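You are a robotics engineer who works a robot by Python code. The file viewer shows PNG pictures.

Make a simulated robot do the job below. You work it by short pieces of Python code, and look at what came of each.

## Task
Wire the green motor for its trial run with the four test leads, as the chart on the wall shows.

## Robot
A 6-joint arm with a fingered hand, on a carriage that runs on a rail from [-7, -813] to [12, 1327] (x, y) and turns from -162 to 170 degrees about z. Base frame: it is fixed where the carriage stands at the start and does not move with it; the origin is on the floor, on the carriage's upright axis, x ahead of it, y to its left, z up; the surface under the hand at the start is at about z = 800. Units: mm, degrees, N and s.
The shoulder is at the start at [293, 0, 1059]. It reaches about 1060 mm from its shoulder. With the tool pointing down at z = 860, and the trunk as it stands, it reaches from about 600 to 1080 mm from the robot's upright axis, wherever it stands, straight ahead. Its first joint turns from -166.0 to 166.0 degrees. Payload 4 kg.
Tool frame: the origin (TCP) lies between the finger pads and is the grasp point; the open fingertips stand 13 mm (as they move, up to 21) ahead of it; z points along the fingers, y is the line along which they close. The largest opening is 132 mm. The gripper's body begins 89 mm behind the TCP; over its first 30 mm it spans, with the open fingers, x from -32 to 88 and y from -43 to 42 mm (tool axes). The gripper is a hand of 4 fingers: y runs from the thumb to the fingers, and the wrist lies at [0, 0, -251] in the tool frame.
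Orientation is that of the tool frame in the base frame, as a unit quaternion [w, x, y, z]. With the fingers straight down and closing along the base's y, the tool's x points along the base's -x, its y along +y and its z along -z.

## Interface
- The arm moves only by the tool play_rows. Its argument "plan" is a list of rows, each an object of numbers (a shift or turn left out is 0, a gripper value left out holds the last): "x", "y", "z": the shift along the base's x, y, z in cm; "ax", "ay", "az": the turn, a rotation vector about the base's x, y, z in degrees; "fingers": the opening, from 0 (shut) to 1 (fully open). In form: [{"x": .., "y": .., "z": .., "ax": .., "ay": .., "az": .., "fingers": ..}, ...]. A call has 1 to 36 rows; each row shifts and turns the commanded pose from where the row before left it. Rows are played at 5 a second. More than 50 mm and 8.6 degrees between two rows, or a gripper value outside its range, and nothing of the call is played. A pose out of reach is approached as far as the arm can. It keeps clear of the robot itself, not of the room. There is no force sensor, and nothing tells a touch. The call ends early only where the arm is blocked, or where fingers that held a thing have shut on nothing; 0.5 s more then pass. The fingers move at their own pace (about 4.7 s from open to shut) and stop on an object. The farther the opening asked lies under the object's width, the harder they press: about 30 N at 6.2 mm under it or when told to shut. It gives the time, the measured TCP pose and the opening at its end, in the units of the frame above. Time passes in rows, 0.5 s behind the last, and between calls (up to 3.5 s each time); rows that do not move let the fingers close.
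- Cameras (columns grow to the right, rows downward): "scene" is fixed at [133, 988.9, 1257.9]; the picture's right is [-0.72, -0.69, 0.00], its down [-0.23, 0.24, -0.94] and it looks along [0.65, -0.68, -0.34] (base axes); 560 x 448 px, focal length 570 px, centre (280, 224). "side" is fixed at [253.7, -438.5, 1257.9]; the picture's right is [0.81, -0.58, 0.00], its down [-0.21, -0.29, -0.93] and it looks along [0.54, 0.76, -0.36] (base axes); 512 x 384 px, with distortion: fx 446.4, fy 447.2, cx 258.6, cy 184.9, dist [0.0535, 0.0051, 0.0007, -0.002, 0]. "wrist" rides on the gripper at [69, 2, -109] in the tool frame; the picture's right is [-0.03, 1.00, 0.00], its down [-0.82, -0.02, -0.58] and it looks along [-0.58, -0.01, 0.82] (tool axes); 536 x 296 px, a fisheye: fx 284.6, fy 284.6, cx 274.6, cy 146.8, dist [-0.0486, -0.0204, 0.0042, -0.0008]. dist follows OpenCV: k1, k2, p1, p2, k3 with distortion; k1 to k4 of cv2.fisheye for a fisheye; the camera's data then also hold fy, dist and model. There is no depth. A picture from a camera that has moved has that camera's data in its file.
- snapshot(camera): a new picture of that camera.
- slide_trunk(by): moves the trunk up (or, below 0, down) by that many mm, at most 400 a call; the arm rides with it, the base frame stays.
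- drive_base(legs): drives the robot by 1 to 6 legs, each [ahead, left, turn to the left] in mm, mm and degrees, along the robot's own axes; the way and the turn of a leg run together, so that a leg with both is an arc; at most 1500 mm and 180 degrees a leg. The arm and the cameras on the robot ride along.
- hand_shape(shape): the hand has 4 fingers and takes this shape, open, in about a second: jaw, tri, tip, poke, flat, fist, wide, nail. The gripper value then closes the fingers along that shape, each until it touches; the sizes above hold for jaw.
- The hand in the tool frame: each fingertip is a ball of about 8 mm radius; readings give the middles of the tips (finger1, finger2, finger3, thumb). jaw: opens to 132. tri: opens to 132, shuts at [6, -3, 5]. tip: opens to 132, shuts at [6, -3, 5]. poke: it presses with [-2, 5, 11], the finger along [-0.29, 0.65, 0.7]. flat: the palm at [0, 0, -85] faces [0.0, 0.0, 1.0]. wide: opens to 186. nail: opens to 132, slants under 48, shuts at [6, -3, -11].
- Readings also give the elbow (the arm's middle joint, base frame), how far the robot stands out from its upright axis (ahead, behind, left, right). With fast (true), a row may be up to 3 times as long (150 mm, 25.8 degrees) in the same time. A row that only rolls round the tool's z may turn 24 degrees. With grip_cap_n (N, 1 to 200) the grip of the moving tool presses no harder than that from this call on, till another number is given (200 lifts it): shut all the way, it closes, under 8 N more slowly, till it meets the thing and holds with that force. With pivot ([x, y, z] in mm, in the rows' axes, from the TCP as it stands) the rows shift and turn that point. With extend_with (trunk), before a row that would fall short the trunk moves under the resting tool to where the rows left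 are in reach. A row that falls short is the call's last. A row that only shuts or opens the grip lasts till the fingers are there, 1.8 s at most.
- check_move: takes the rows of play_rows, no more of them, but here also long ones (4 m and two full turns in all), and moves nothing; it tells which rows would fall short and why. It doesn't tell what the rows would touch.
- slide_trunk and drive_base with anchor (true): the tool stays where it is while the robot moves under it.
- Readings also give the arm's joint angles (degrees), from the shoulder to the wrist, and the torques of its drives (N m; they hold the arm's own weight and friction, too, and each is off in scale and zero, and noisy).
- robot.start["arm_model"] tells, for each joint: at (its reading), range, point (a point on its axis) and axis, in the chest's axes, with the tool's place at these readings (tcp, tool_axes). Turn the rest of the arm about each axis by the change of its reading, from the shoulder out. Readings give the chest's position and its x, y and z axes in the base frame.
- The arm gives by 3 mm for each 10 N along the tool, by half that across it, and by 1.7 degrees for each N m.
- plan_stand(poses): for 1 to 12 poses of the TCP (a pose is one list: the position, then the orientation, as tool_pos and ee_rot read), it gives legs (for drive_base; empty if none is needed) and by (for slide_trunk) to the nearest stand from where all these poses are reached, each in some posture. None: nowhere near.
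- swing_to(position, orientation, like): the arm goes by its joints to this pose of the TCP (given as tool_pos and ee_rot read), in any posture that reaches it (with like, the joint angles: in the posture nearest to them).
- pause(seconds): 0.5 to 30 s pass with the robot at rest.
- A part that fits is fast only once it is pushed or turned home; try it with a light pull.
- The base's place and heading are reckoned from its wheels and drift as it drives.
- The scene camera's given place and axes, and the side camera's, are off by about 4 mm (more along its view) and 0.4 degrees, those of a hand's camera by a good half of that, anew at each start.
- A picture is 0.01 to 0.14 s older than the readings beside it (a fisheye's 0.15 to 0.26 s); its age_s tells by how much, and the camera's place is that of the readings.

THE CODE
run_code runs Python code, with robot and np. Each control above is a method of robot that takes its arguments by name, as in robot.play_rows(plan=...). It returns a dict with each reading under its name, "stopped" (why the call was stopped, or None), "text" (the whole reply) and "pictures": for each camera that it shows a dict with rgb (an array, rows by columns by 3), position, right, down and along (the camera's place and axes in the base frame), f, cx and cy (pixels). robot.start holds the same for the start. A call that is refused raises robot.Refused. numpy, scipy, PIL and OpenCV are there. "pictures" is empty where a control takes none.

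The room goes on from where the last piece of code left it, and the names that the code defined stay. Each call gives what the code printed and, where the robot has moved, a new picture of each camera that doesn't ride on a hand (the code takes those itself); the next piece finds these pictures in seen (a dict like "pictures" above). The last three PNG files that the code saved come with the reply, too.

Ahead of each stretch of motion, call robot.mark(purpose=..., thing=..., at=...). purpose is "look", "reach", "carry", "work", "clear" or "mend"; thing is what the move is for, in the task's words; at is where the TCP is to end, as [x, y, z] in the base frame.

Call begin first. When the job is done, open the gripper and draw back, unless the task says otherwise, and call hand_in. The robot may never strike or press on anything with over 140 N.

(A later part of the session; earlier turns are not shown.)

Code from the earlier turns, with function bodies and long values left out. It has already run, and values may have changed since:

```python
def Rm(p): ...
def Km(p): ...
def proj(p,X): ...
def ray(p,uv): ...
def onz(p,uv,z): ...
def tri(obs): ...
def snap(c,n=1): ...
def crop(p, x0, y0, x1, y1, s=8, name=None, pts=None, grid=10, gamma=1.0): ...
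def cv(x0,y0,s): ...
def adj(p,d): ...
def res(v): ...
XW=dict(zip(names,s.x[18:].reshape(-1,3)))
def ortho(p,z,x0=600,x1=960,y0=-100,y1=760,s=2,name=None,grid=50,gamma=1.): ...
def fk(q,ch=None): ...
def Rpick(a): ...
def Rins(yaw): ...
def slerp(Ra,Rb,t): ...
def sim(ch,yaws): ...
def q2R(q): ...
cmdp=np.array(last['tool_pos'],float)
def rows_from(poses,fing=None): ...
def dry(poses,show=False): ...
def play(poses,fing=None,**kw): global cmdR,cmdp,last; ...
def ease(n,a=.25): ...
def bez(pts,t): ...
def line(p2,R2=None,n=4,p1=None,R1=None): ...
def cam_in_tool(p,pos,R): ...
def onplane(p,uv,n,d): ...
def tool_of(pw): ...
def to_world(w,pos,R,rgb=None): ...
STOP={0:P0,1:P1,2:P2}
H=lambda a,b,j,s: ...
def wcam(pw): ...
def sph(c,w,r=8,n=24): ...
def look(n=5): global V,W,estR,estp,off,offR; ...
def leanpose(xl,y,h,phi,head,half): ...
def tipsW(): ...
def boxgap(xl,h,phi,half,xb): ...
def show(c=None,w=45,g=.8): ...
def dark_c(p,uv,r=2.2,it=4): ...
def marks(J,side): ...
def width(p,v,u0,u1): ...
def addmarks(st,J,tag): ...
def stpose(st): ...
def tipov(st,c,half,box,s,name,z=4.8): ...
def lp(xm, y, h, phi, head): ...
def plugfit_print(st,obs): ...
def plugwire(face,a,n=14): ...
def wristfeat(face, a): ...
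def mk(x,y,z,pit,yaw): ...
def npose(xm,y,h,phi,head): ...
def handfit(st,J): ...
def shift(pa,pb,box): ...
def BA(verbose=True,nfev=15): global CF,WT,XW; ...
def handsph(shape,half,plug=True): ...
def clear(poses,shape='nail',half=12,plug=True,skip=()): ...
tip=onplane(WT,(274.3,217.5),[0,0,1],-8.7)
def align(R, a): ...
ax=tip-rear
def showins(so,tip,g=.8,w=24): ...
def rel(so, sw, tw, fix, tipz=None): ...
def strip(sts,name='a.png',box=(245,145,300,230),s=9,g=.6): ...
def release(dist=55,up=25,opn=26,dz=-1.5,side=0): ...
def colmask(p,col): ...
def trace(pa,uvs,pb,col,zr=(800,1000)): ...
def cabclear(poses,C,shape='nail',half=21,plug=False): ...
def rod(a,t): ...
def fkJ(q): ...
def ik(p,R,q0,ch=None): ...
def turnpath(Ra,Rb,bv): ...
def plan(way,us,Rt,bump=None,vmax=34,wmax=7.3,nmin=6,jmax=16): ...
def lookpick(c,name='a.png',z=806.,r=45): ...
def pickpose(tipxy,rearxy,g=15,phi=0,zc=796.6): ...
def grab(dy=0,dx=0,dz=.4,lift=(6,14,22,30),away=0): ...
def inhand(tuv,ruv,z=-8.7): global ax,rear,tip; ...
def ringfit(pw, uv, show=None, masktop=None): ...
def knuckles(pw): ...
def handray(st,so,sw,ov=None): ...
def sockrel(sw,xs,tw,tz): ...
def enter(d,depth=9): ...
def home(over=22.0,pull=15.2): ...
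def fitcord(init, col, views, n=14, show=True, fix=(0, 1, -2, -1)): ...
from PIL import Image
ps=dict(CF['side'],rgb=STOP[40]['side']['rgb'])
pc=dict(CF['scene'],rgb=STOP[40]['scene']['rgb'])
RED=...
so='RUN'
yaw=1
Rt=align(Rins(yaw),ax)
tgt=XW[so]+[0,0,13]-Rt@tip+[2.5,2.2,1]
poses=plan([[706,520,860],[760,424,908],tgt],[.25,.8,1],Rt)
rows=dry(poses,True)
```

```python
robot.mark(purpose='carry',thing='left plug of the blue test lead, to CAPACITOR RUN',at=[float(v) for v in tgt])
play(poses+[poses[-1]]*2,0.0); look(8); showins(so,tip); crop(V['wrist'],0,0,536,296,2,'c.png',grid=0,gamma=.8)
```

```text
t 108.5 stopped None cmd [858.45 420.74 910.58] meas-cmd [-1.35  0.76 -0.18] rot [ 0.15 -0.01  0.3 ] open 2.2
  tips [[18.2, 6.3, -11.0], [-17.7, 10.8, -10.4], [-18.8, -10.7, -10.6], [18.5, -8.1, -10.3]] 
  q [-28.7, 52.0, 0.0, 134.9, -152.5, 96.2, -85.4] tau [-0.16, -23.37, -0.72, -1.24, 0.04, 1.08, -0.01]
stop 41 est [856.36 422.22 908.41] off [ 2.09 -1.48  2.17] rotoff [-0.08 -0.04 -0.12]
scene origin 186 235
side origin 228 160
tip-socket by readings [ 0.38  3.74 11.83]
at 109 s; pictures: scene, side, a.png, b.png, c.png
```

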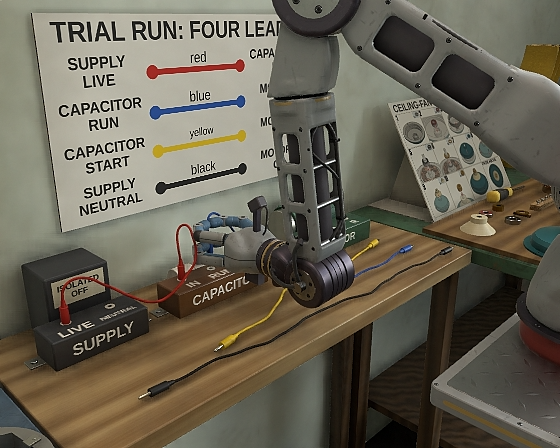

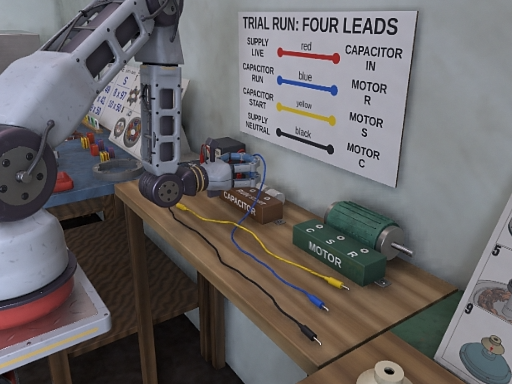

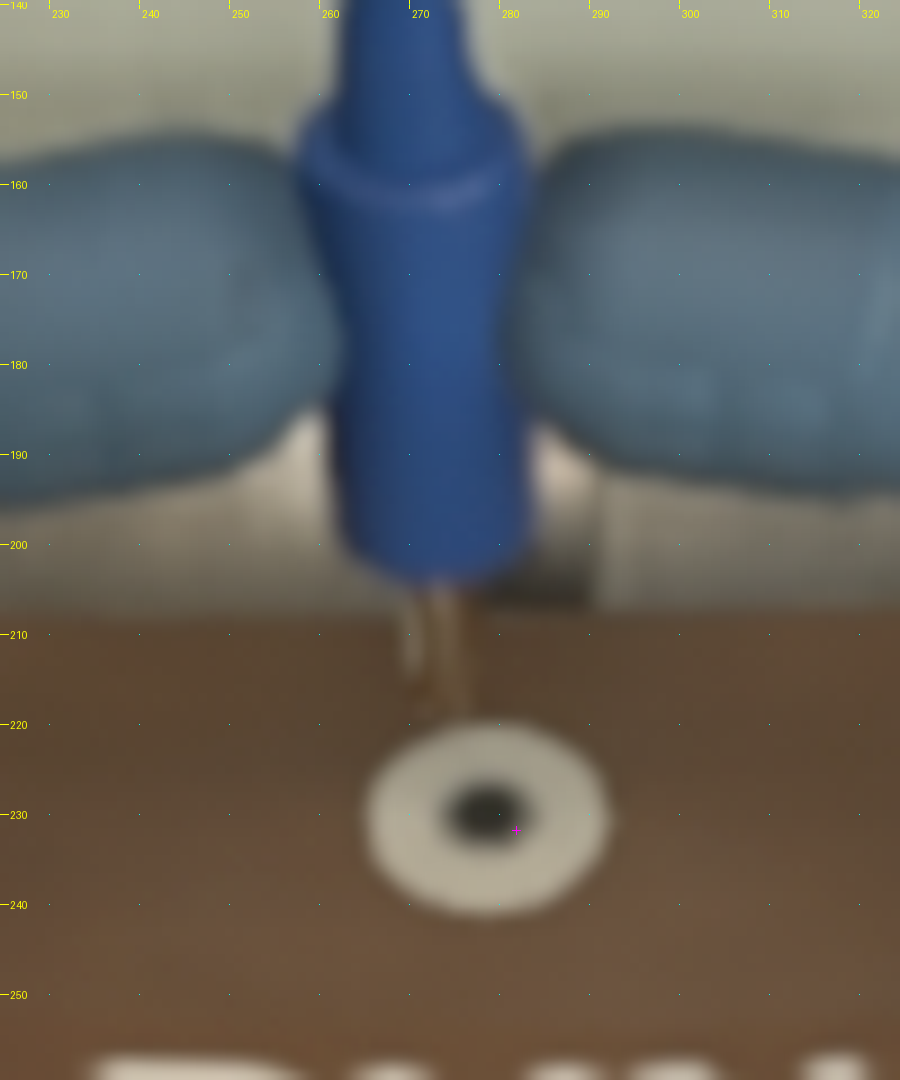

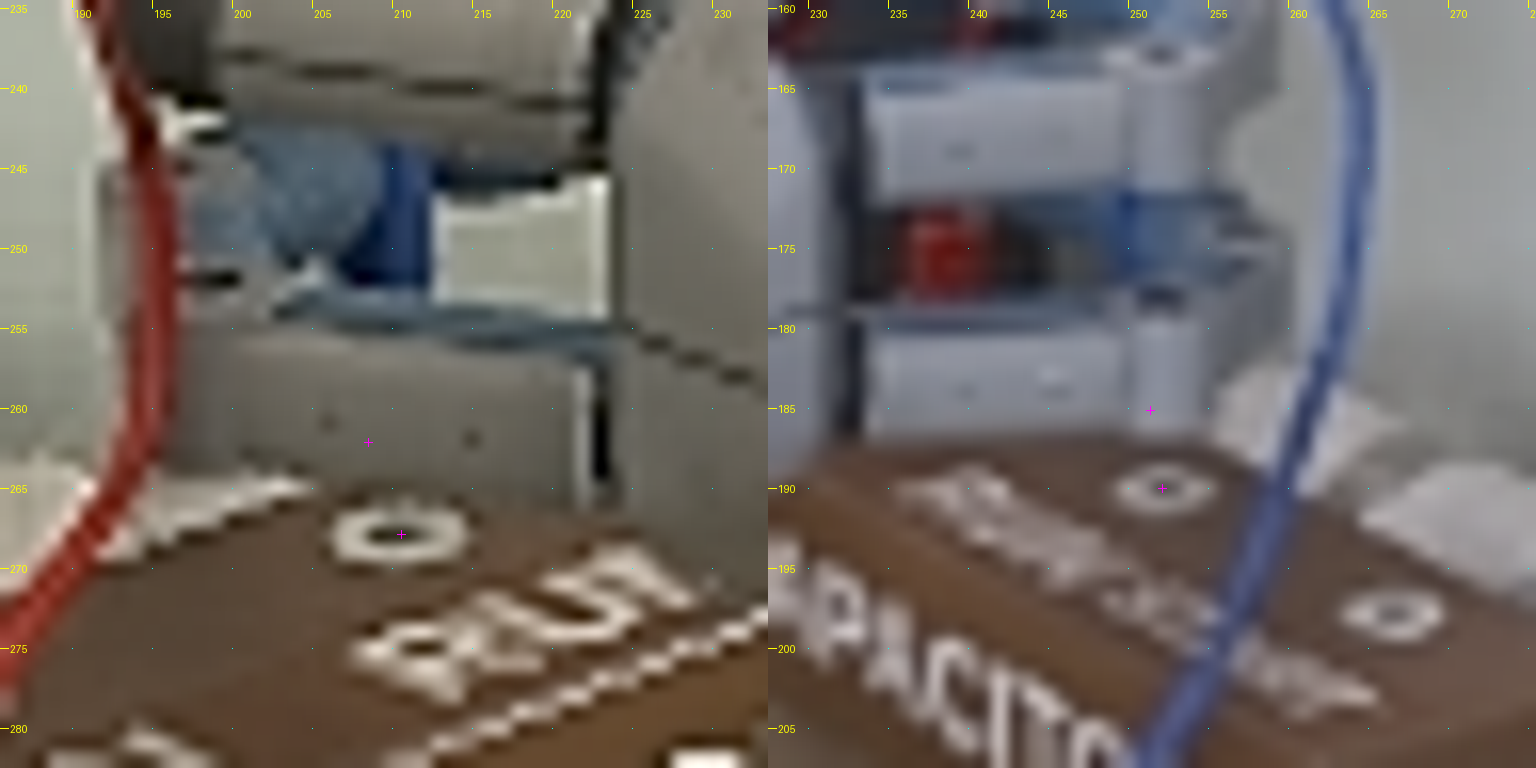

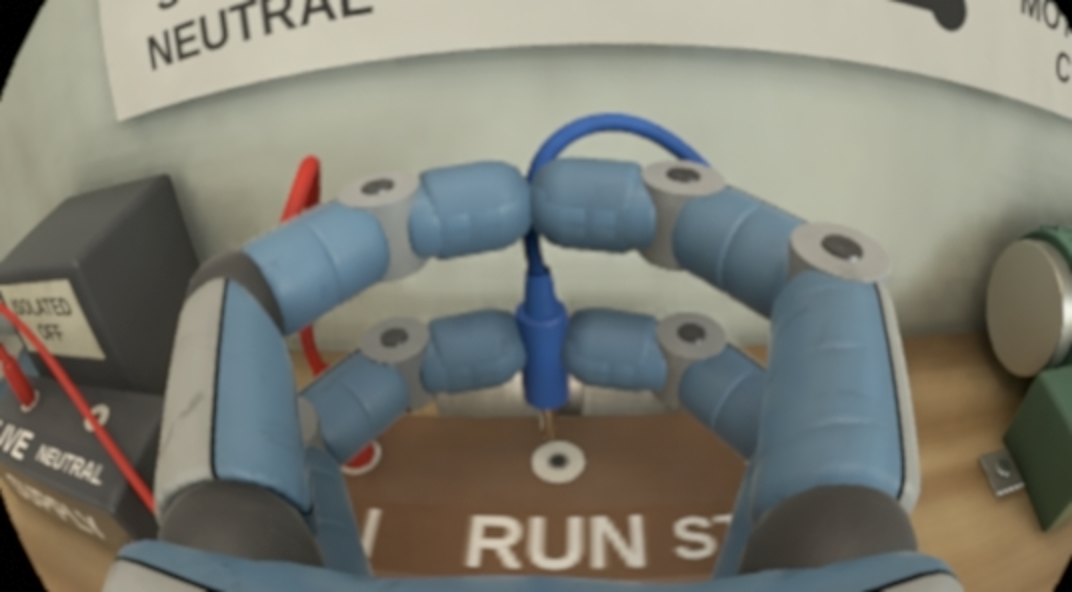

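```python
sw=dark_c(V['wrist'],(278.5,230),7); print(sw)
strip([39,40,41],'a.png',(245,125,300,230),9)
rel(so,sw,(274,219),None,-8.7); handray(41,so,sw,'b.png')
print(shift(STOP[40]['wrist'],STOP[41]['wrist'],(258,192,288,208)),shift(STOP[40]['wrist'],STOP[41]['wrist'],(255,138,286,165)))
```

```text
[278.64 229.94]
hand shift against readings [-1.37 -1.9   0.  ] ring px 27.479180784803074
 wrist only [-1.    2.13 11.25] tip in tool [-52.28   0.64  -8.7 ]
scene socket x in tool [-63.31 -64.43 -64.62 -64.34 -60.46] miss [0.69 0.57 0.13 3.03 1.61]
side socket x in tool [-66.47 -66.97 -68.41 -59.87 -66.67] miss [1.99 0.29 0.07 3.4  0.33]
(array([-0.57, -8.76]), 0.553) (array([0.26, 0.16]), 0.865)
at 109 s; pictures: a.png, b.png
```

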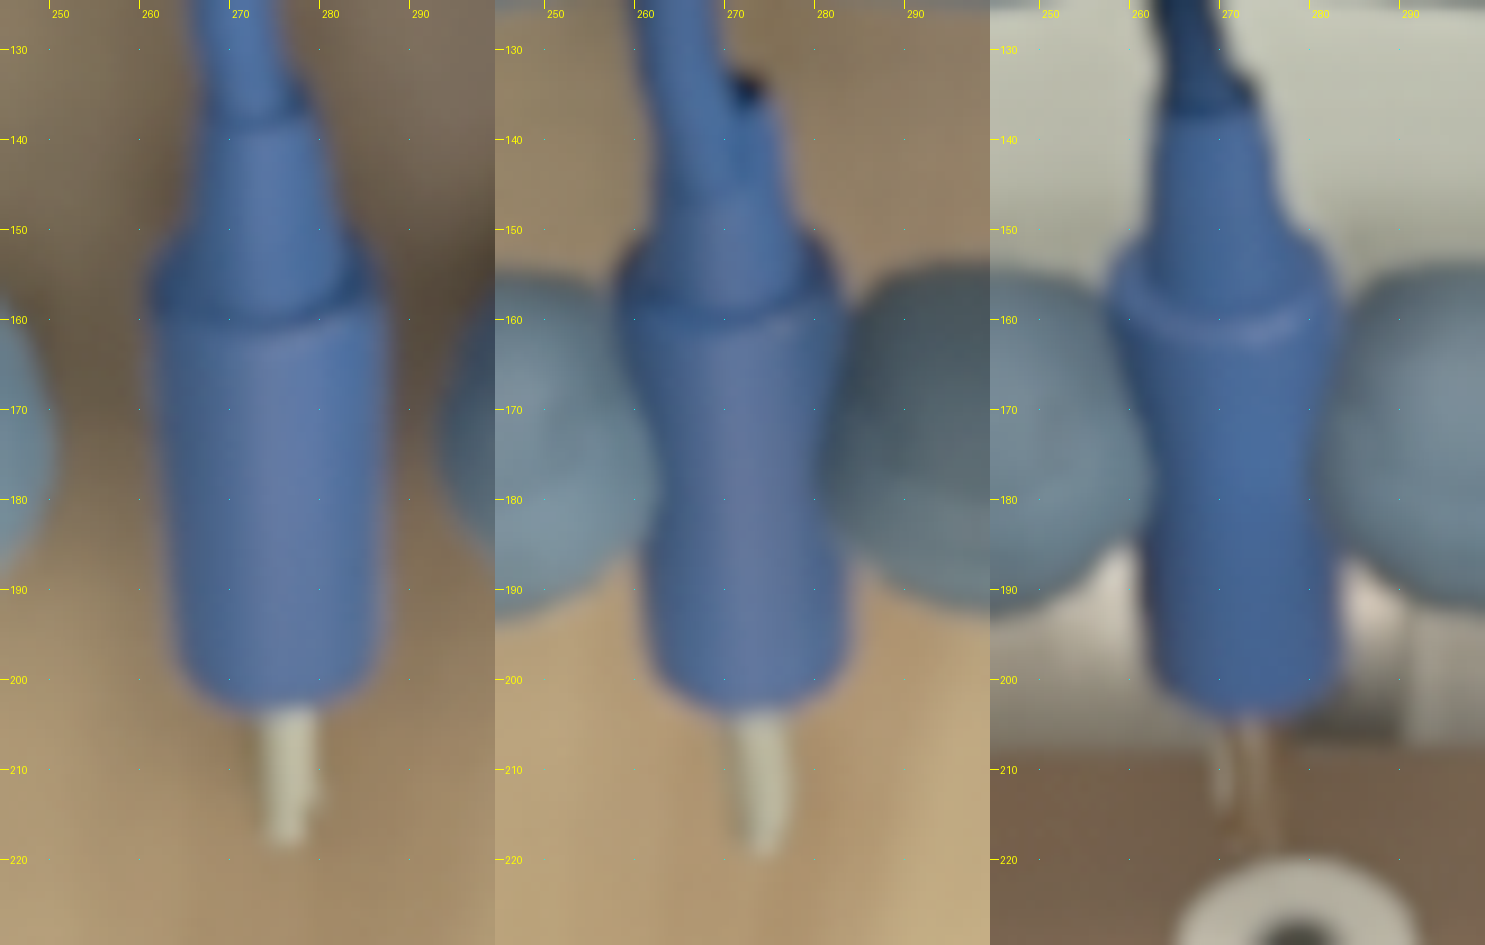

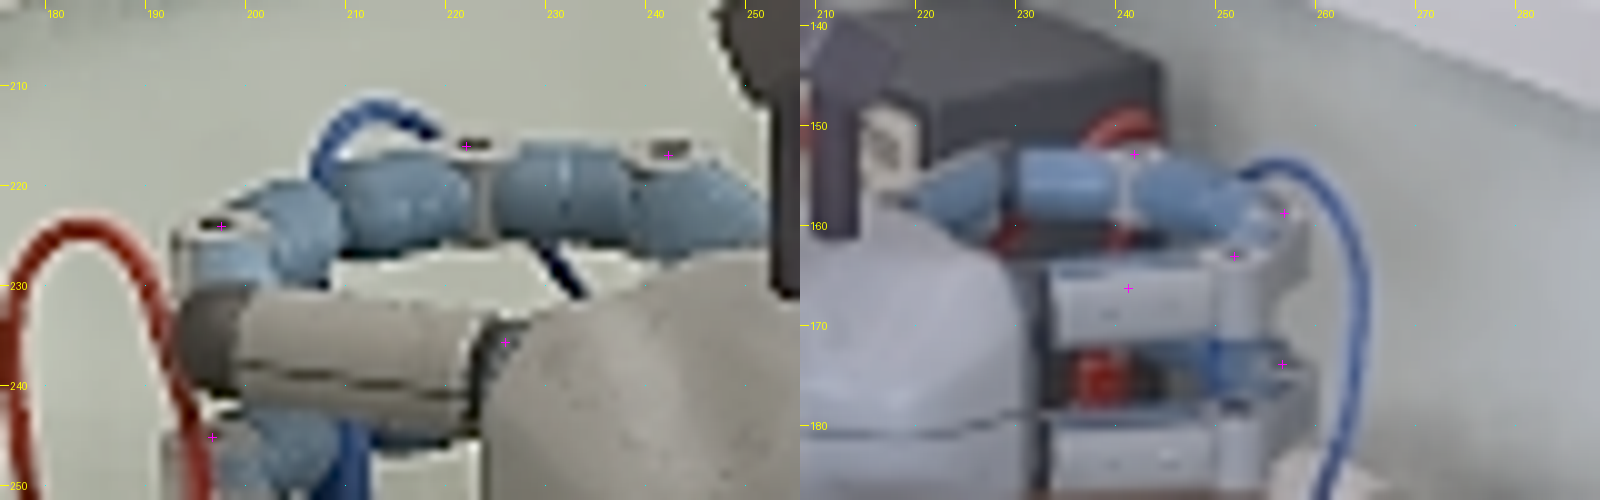

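```python
d=sockrel(sw,-64.7,(274,218.7),-9)
robot.mark(purpose='carry',thing='left plug of the blue test lead, into CAPACITOR RUN',at=[float(v) for v in cmdp-d-[0,0,16]])
poses=line(cmdp-d+[0,0,3],n=4); play(poses+[poses[-1]]*2,0.0,grip_cap_n=20); look(8); showins(so,tip)
```

```text
socket [-64.7    3.06  -6.78] tip [-51.67   0.65  -9.  ] tip-socket [-2.26  2.07 13.08]
t 109.8 stopped None cmd [860.7  418.67 900.5 ] meas-cmd [-3.3  -0.77  0.  ] rot [ 0.07 -0.02  0.38] open 0.6
  tips [[18.5, 5.3, -11.5], [-18.6, 9.8, -11.9], [-17.9, -11.4, -11.4], [18.3, -8.9, -10.9]] 
  q [-28.1, 53.6, 0.0, 134.3, -153.1, 97.0, -85.1] tau [0.39, -23.9, -0.45, -0.73, 0.25, 1.05, -0.04]
stop 42 est [857.39 419.58 898.62] off [ 3.31 -0.91  1.88] rotoff [-0.09 -0.08 -0.19]
scene origin 186 235
side origin 228 160
tip-socket by readings [1.37 1.1  2.05]
at 110 s; pictures: scene, side, a.png, b.png
```

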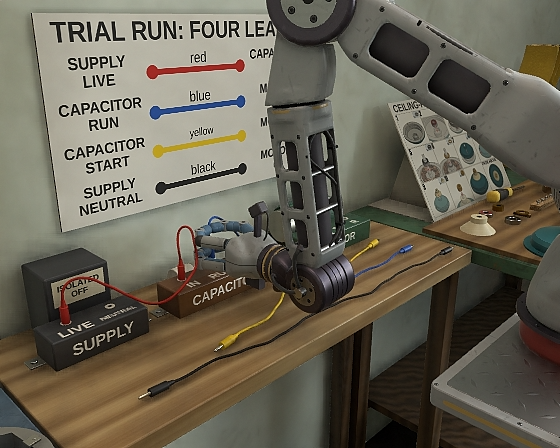

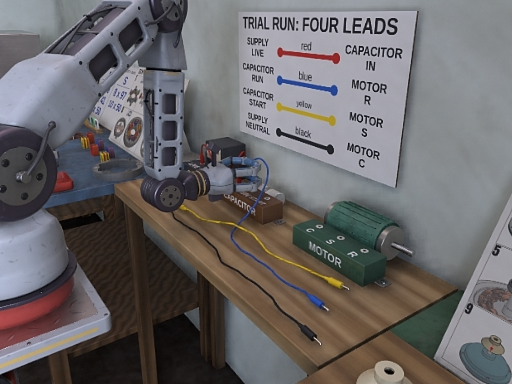

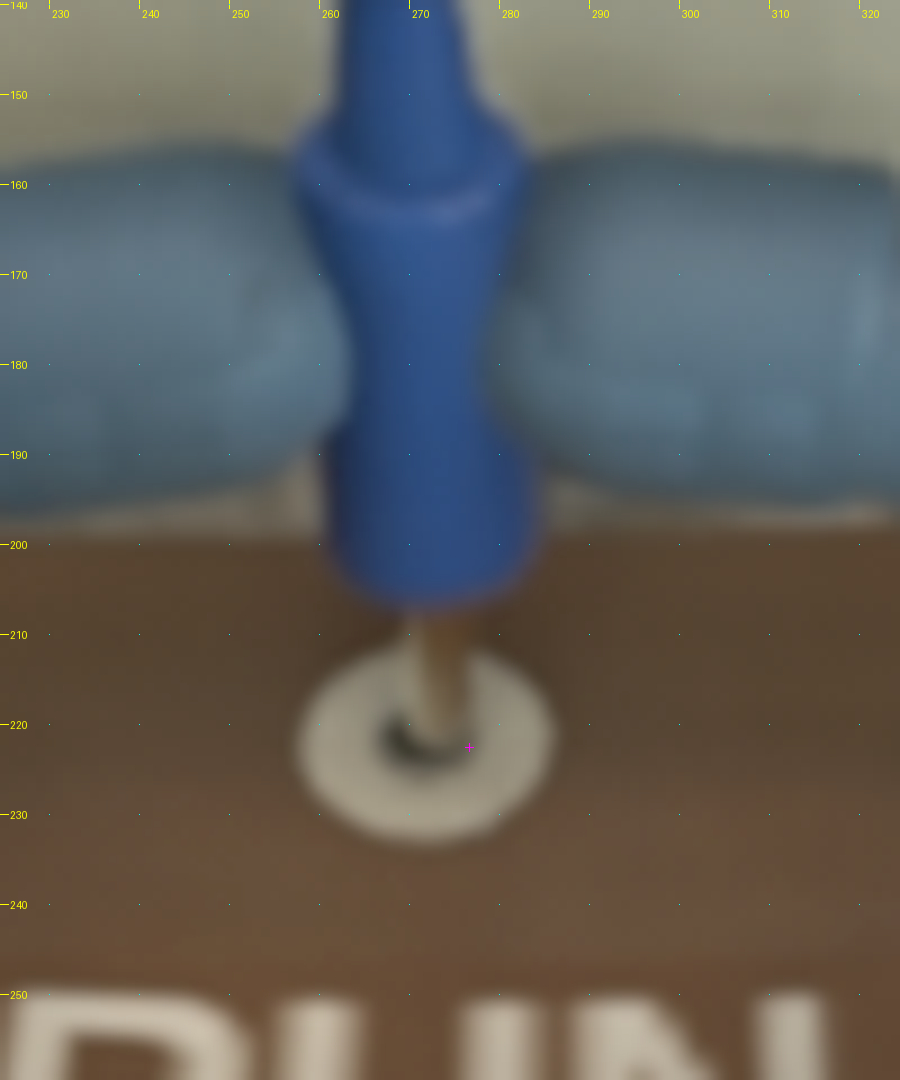

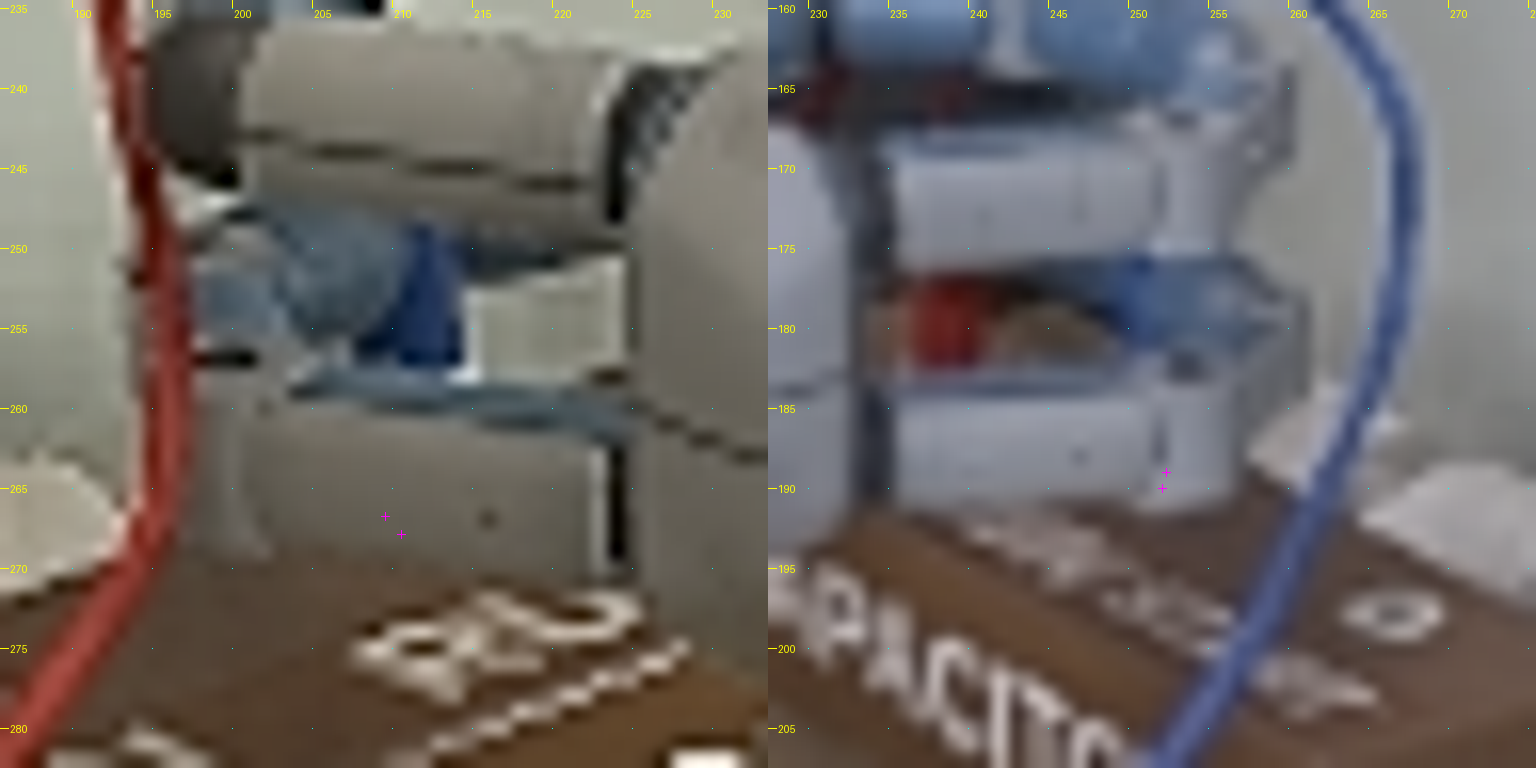

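```python
x,e=ringfit(V['wrist'],(272,221.7),masktop=226); sw=proj(WT,x[:3])[0]; print(x,e,sw)
x0_,e=ringfit(STOP[41]['wrist'],(278.6,230),masktop=221); print(x0_,e,proj(WT,x0_[:3])[0])
handray(42,so,sw)
strip([41,42],'a.png',(245,145,300,245),12)
print(onplane(WT,(273.7,221.8),[1,0,0],-51.7))
d=sockrel(sw,-54.7,(273.7,221.8),-11.2)
```

```text
[-62.09  -0.85  -2.68   1.06] 0.04341568480515357 [271.83 221.92]
[-69.16   3.08  -3.58   1.21] 0.0603655617061032 [278.69 230.3 ]
scene socket x in tool [-52.78 -54.28 -54.34 -51.49 -50.42] miss [0.88 0.04 0.16 2.4  0.84]
side socket x in tool [-59.97 -55.96 -60.21 -63.19 -58.04] miss [0.58 0.1  0.19 2.77 0.11]
[-51.7    0.49 -11.19]
socket [-54.7   -0.61  -8.78] tip [-51.69   0.49 -11.2 ] tip-socket [-2.4  -1.22  2.98]
at 110 s; pictures: a.png
```

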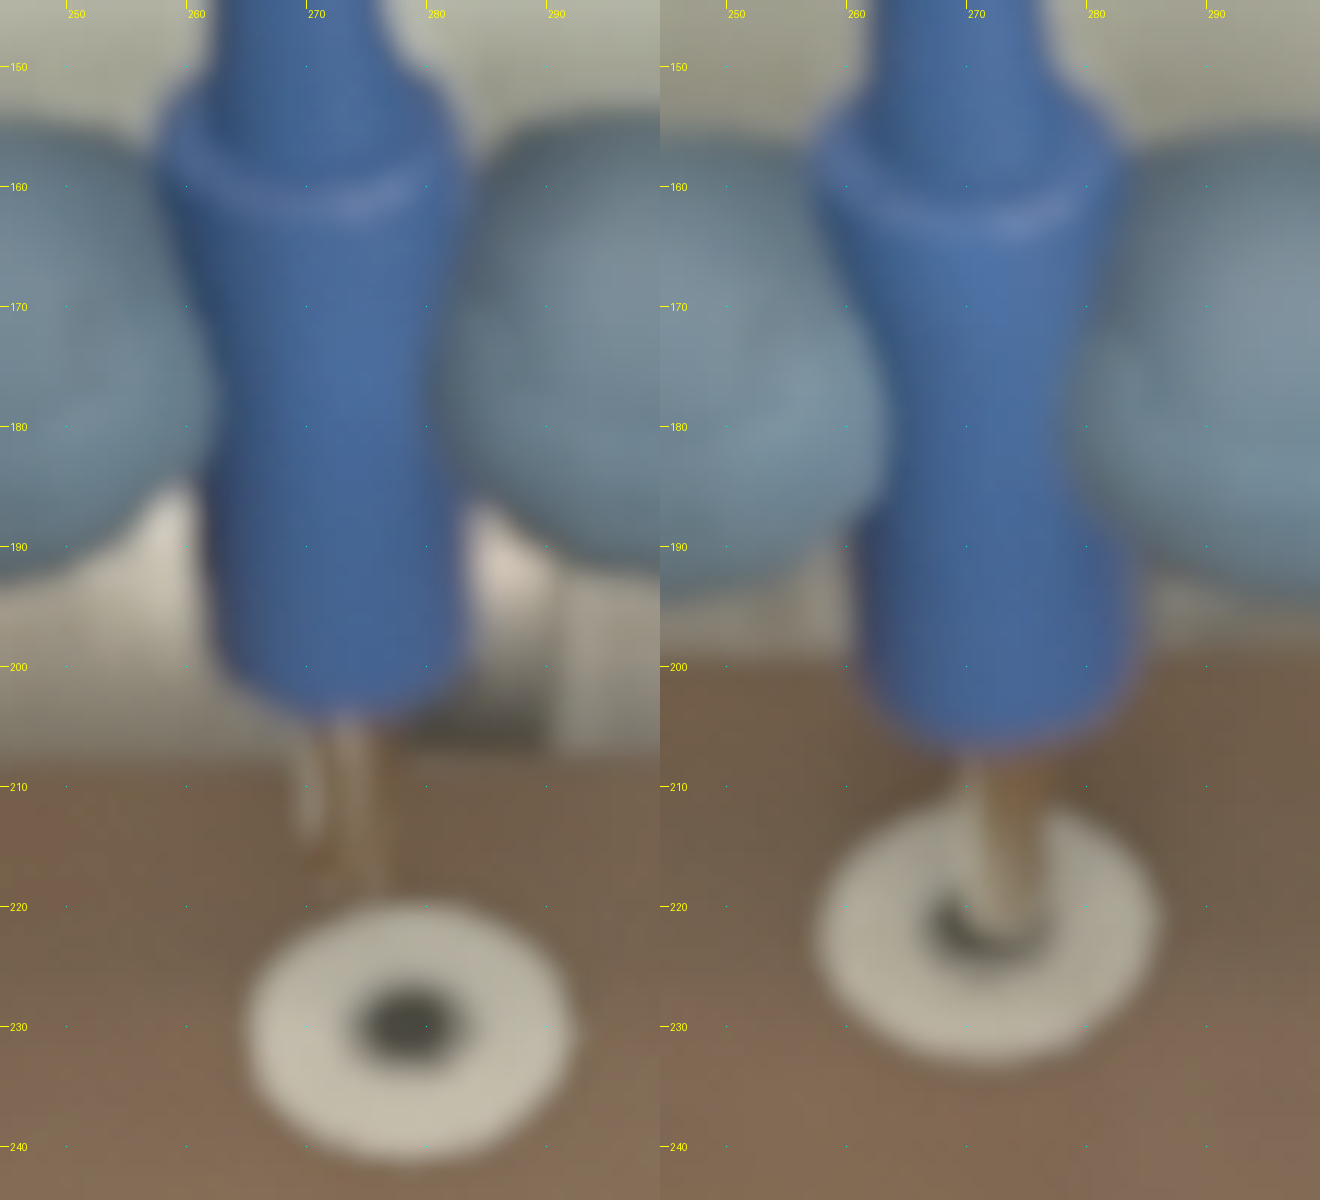

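```python
ztop=cmdp[2]-3.0; play(enter([-2.1,-0.9,3.0])); look(6); strip([42,43],box=(245,140,305,245))
```

```text
t 111.3 stopped None cmd [862.8  419.57 888.5 ] meas-cmd [-3.1  -0.17  1.4 ] rot [ 0.07 -0.02  0.38] open 0.6
  tips [[18.5, 5.3, -11.5], [-18.6, 9.8, -11.9], [-17.9, -11.4, -11.4], [18.3, -8.9, -10.9]] 
  q [-28.1, 55.4, 0.0, 133.1, -153.0, 97.7, -84.7] tau [-0.38, -21.86, -0.52, -0.5, 0.14, 0.43, -0.11]
stop 43 est [860.26 420.31 888.89] off [ 2.55 -0.74 -0.39] rotoff [-0.15  0.05 -0.22]
at 111 s; pictures: scene, side, a.png
```

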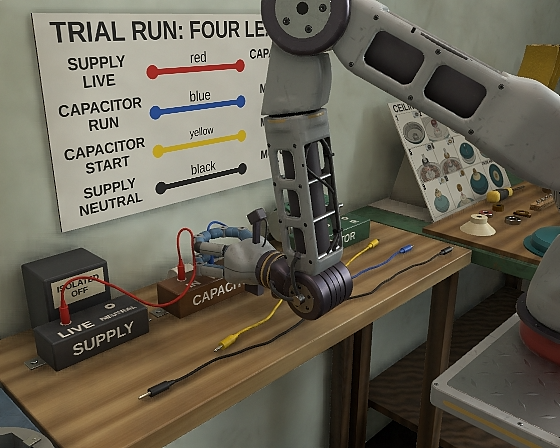

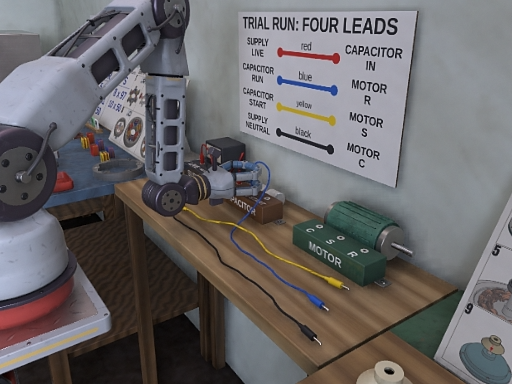

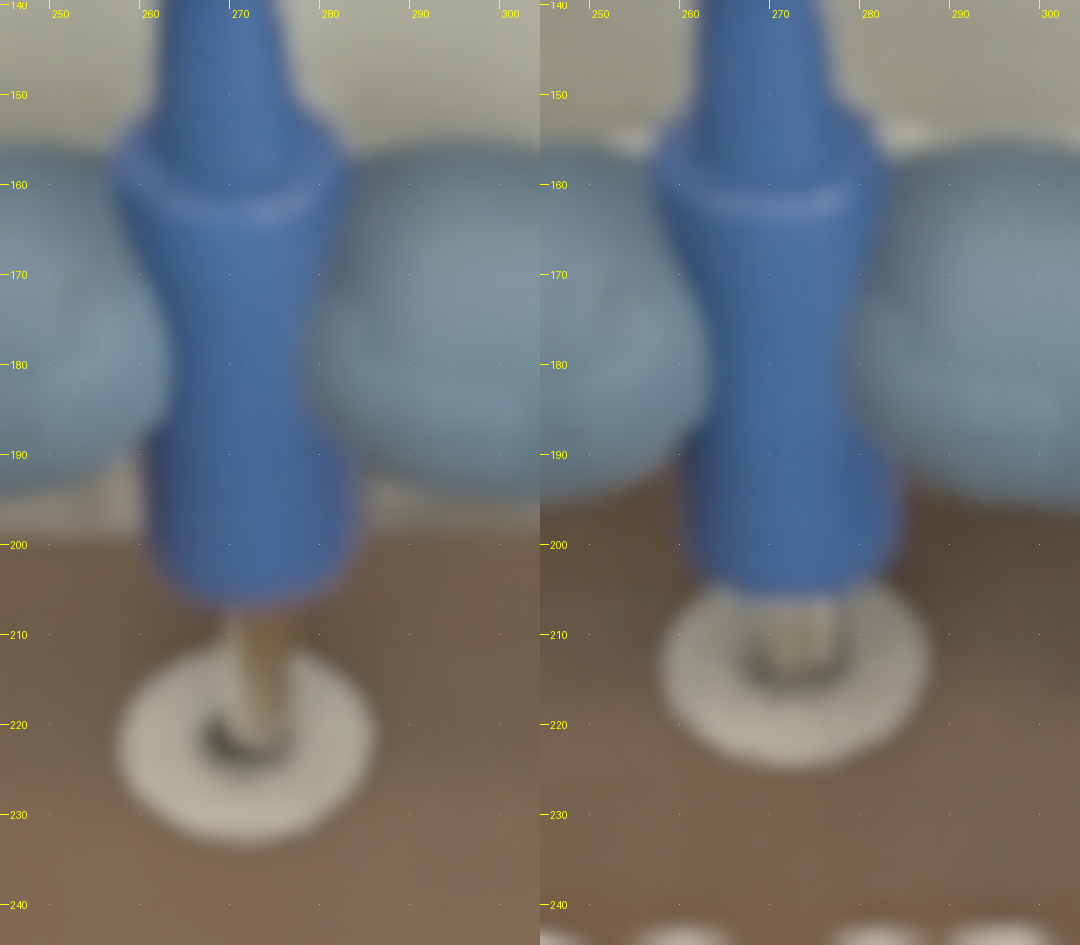

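```python
ztop-=0.6
robot.mark(purpose='work',thing='blue plug in CAPACITOR RUN: press home and try with a light pull',at=[float(cmdp[0]),float(cmdp[1]),float(ztop-16.5)])
home()
```

```text
t 112.7 stopped None cmd [862.8  419.57 874.9 ] meas-cmd [-2.3   1.13  2.8 ] rot [ 0.15 -0.01  0.3 ] open 0.7
  tips [[18.5, 5.3, -11.5], [-17.7, 10.0, -13.2], [-17.9, -11.4, -11.4], [18.3, -8.9, -10.9]] 
  q [-28.1, 57.1, 0.0, 132.3, -152.9, 98.3, -84.3] tau [0.44, -17.64, -0.34, 0.53, -0.22, -1.93, 0.04]
stop 44 est [859.83 420.39 878.63] off [ 2.97 -0.83 -3.73] rotoff [-0.13  0.02 -0.12]
t 113.5 stopped None cmd [862.8  419.57 881.7 ] meas-cmd [-2.6   0.13 -2.4 ] rot [0.07 0.15 0.22] open 0.6
  tips [[18.5, 5.3, -11.5], [-17.8, 10.0, -11.7], [-17.9, -11.4, -11.4], [18.3, -8.9, -10.9]] 
  q [-28.1, 56.8, 0.0, 132.6, -152.9, 98.3, -84.3] tau [0.66, -25.89, -0.98, -1.71, 0.49, 2.05, -0.07]
stop 45 est [860.04 421.1  878.62] off [ 2.77 -1.53  3.07] rotoff [-0.06 -0.13 -0.17]
hand moved under pull (px) (array([-1.2 ,  0.42]), 0.997)
at 113 s; pictures: scene, side, a.png, c.png
```

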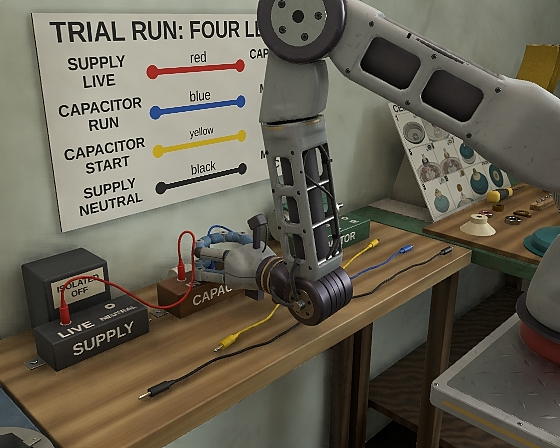

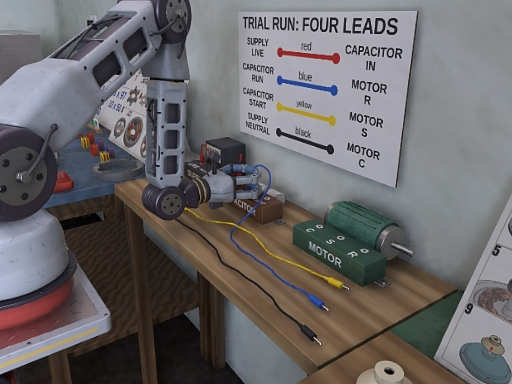

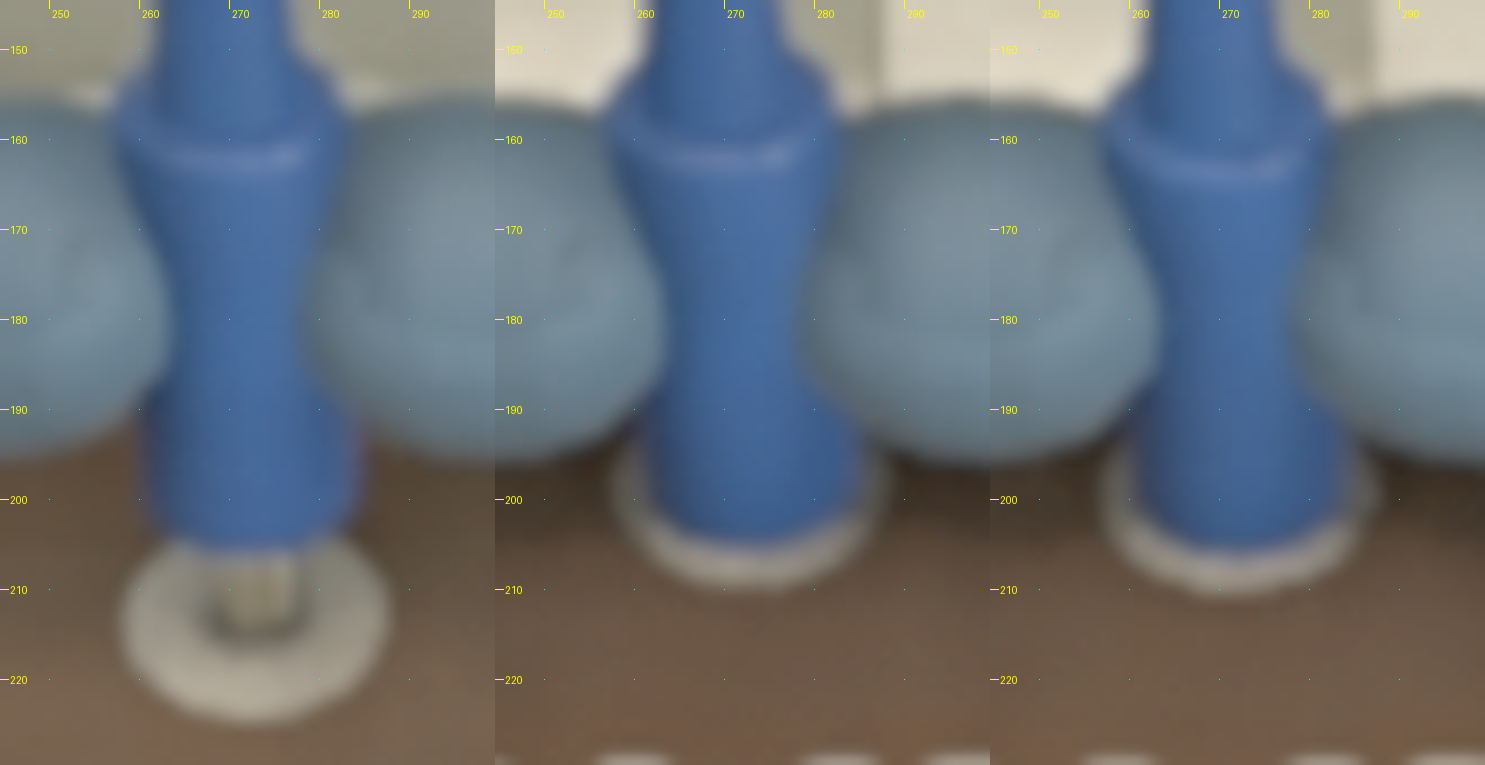

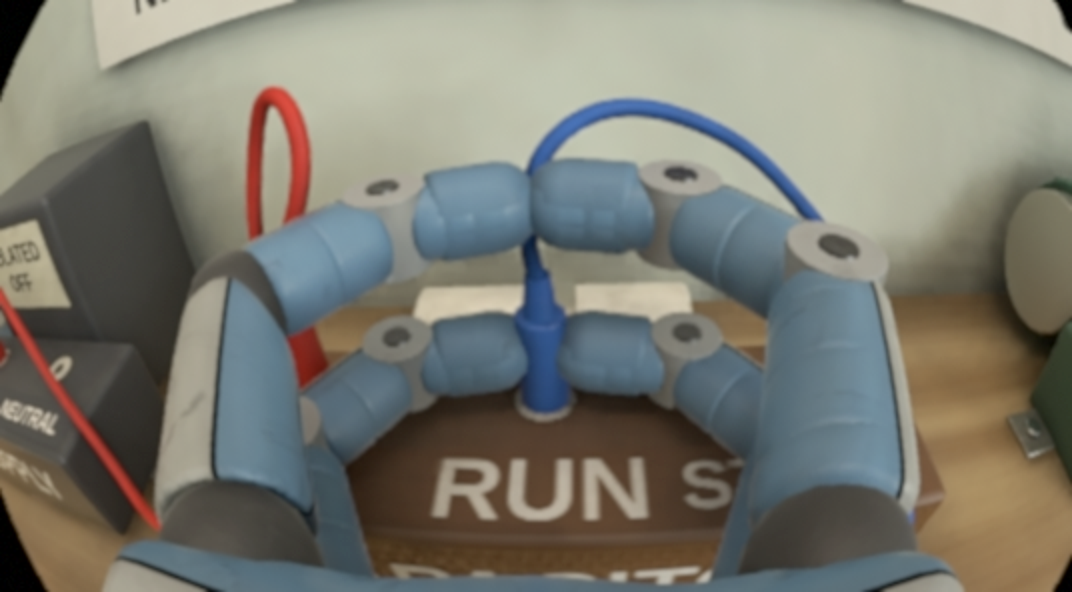

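```python
ortho(CF['scene'],805,600,800,300,700,4,'a.png',20)
ortho(CF['side'],802,600,900,-100,600,2,'b.png')
crop(V['side'],170,140,360,320,6,'c.png',gamma=.8)
```

```text
at 113 s; pictures: a.png, b.png, c.png
```

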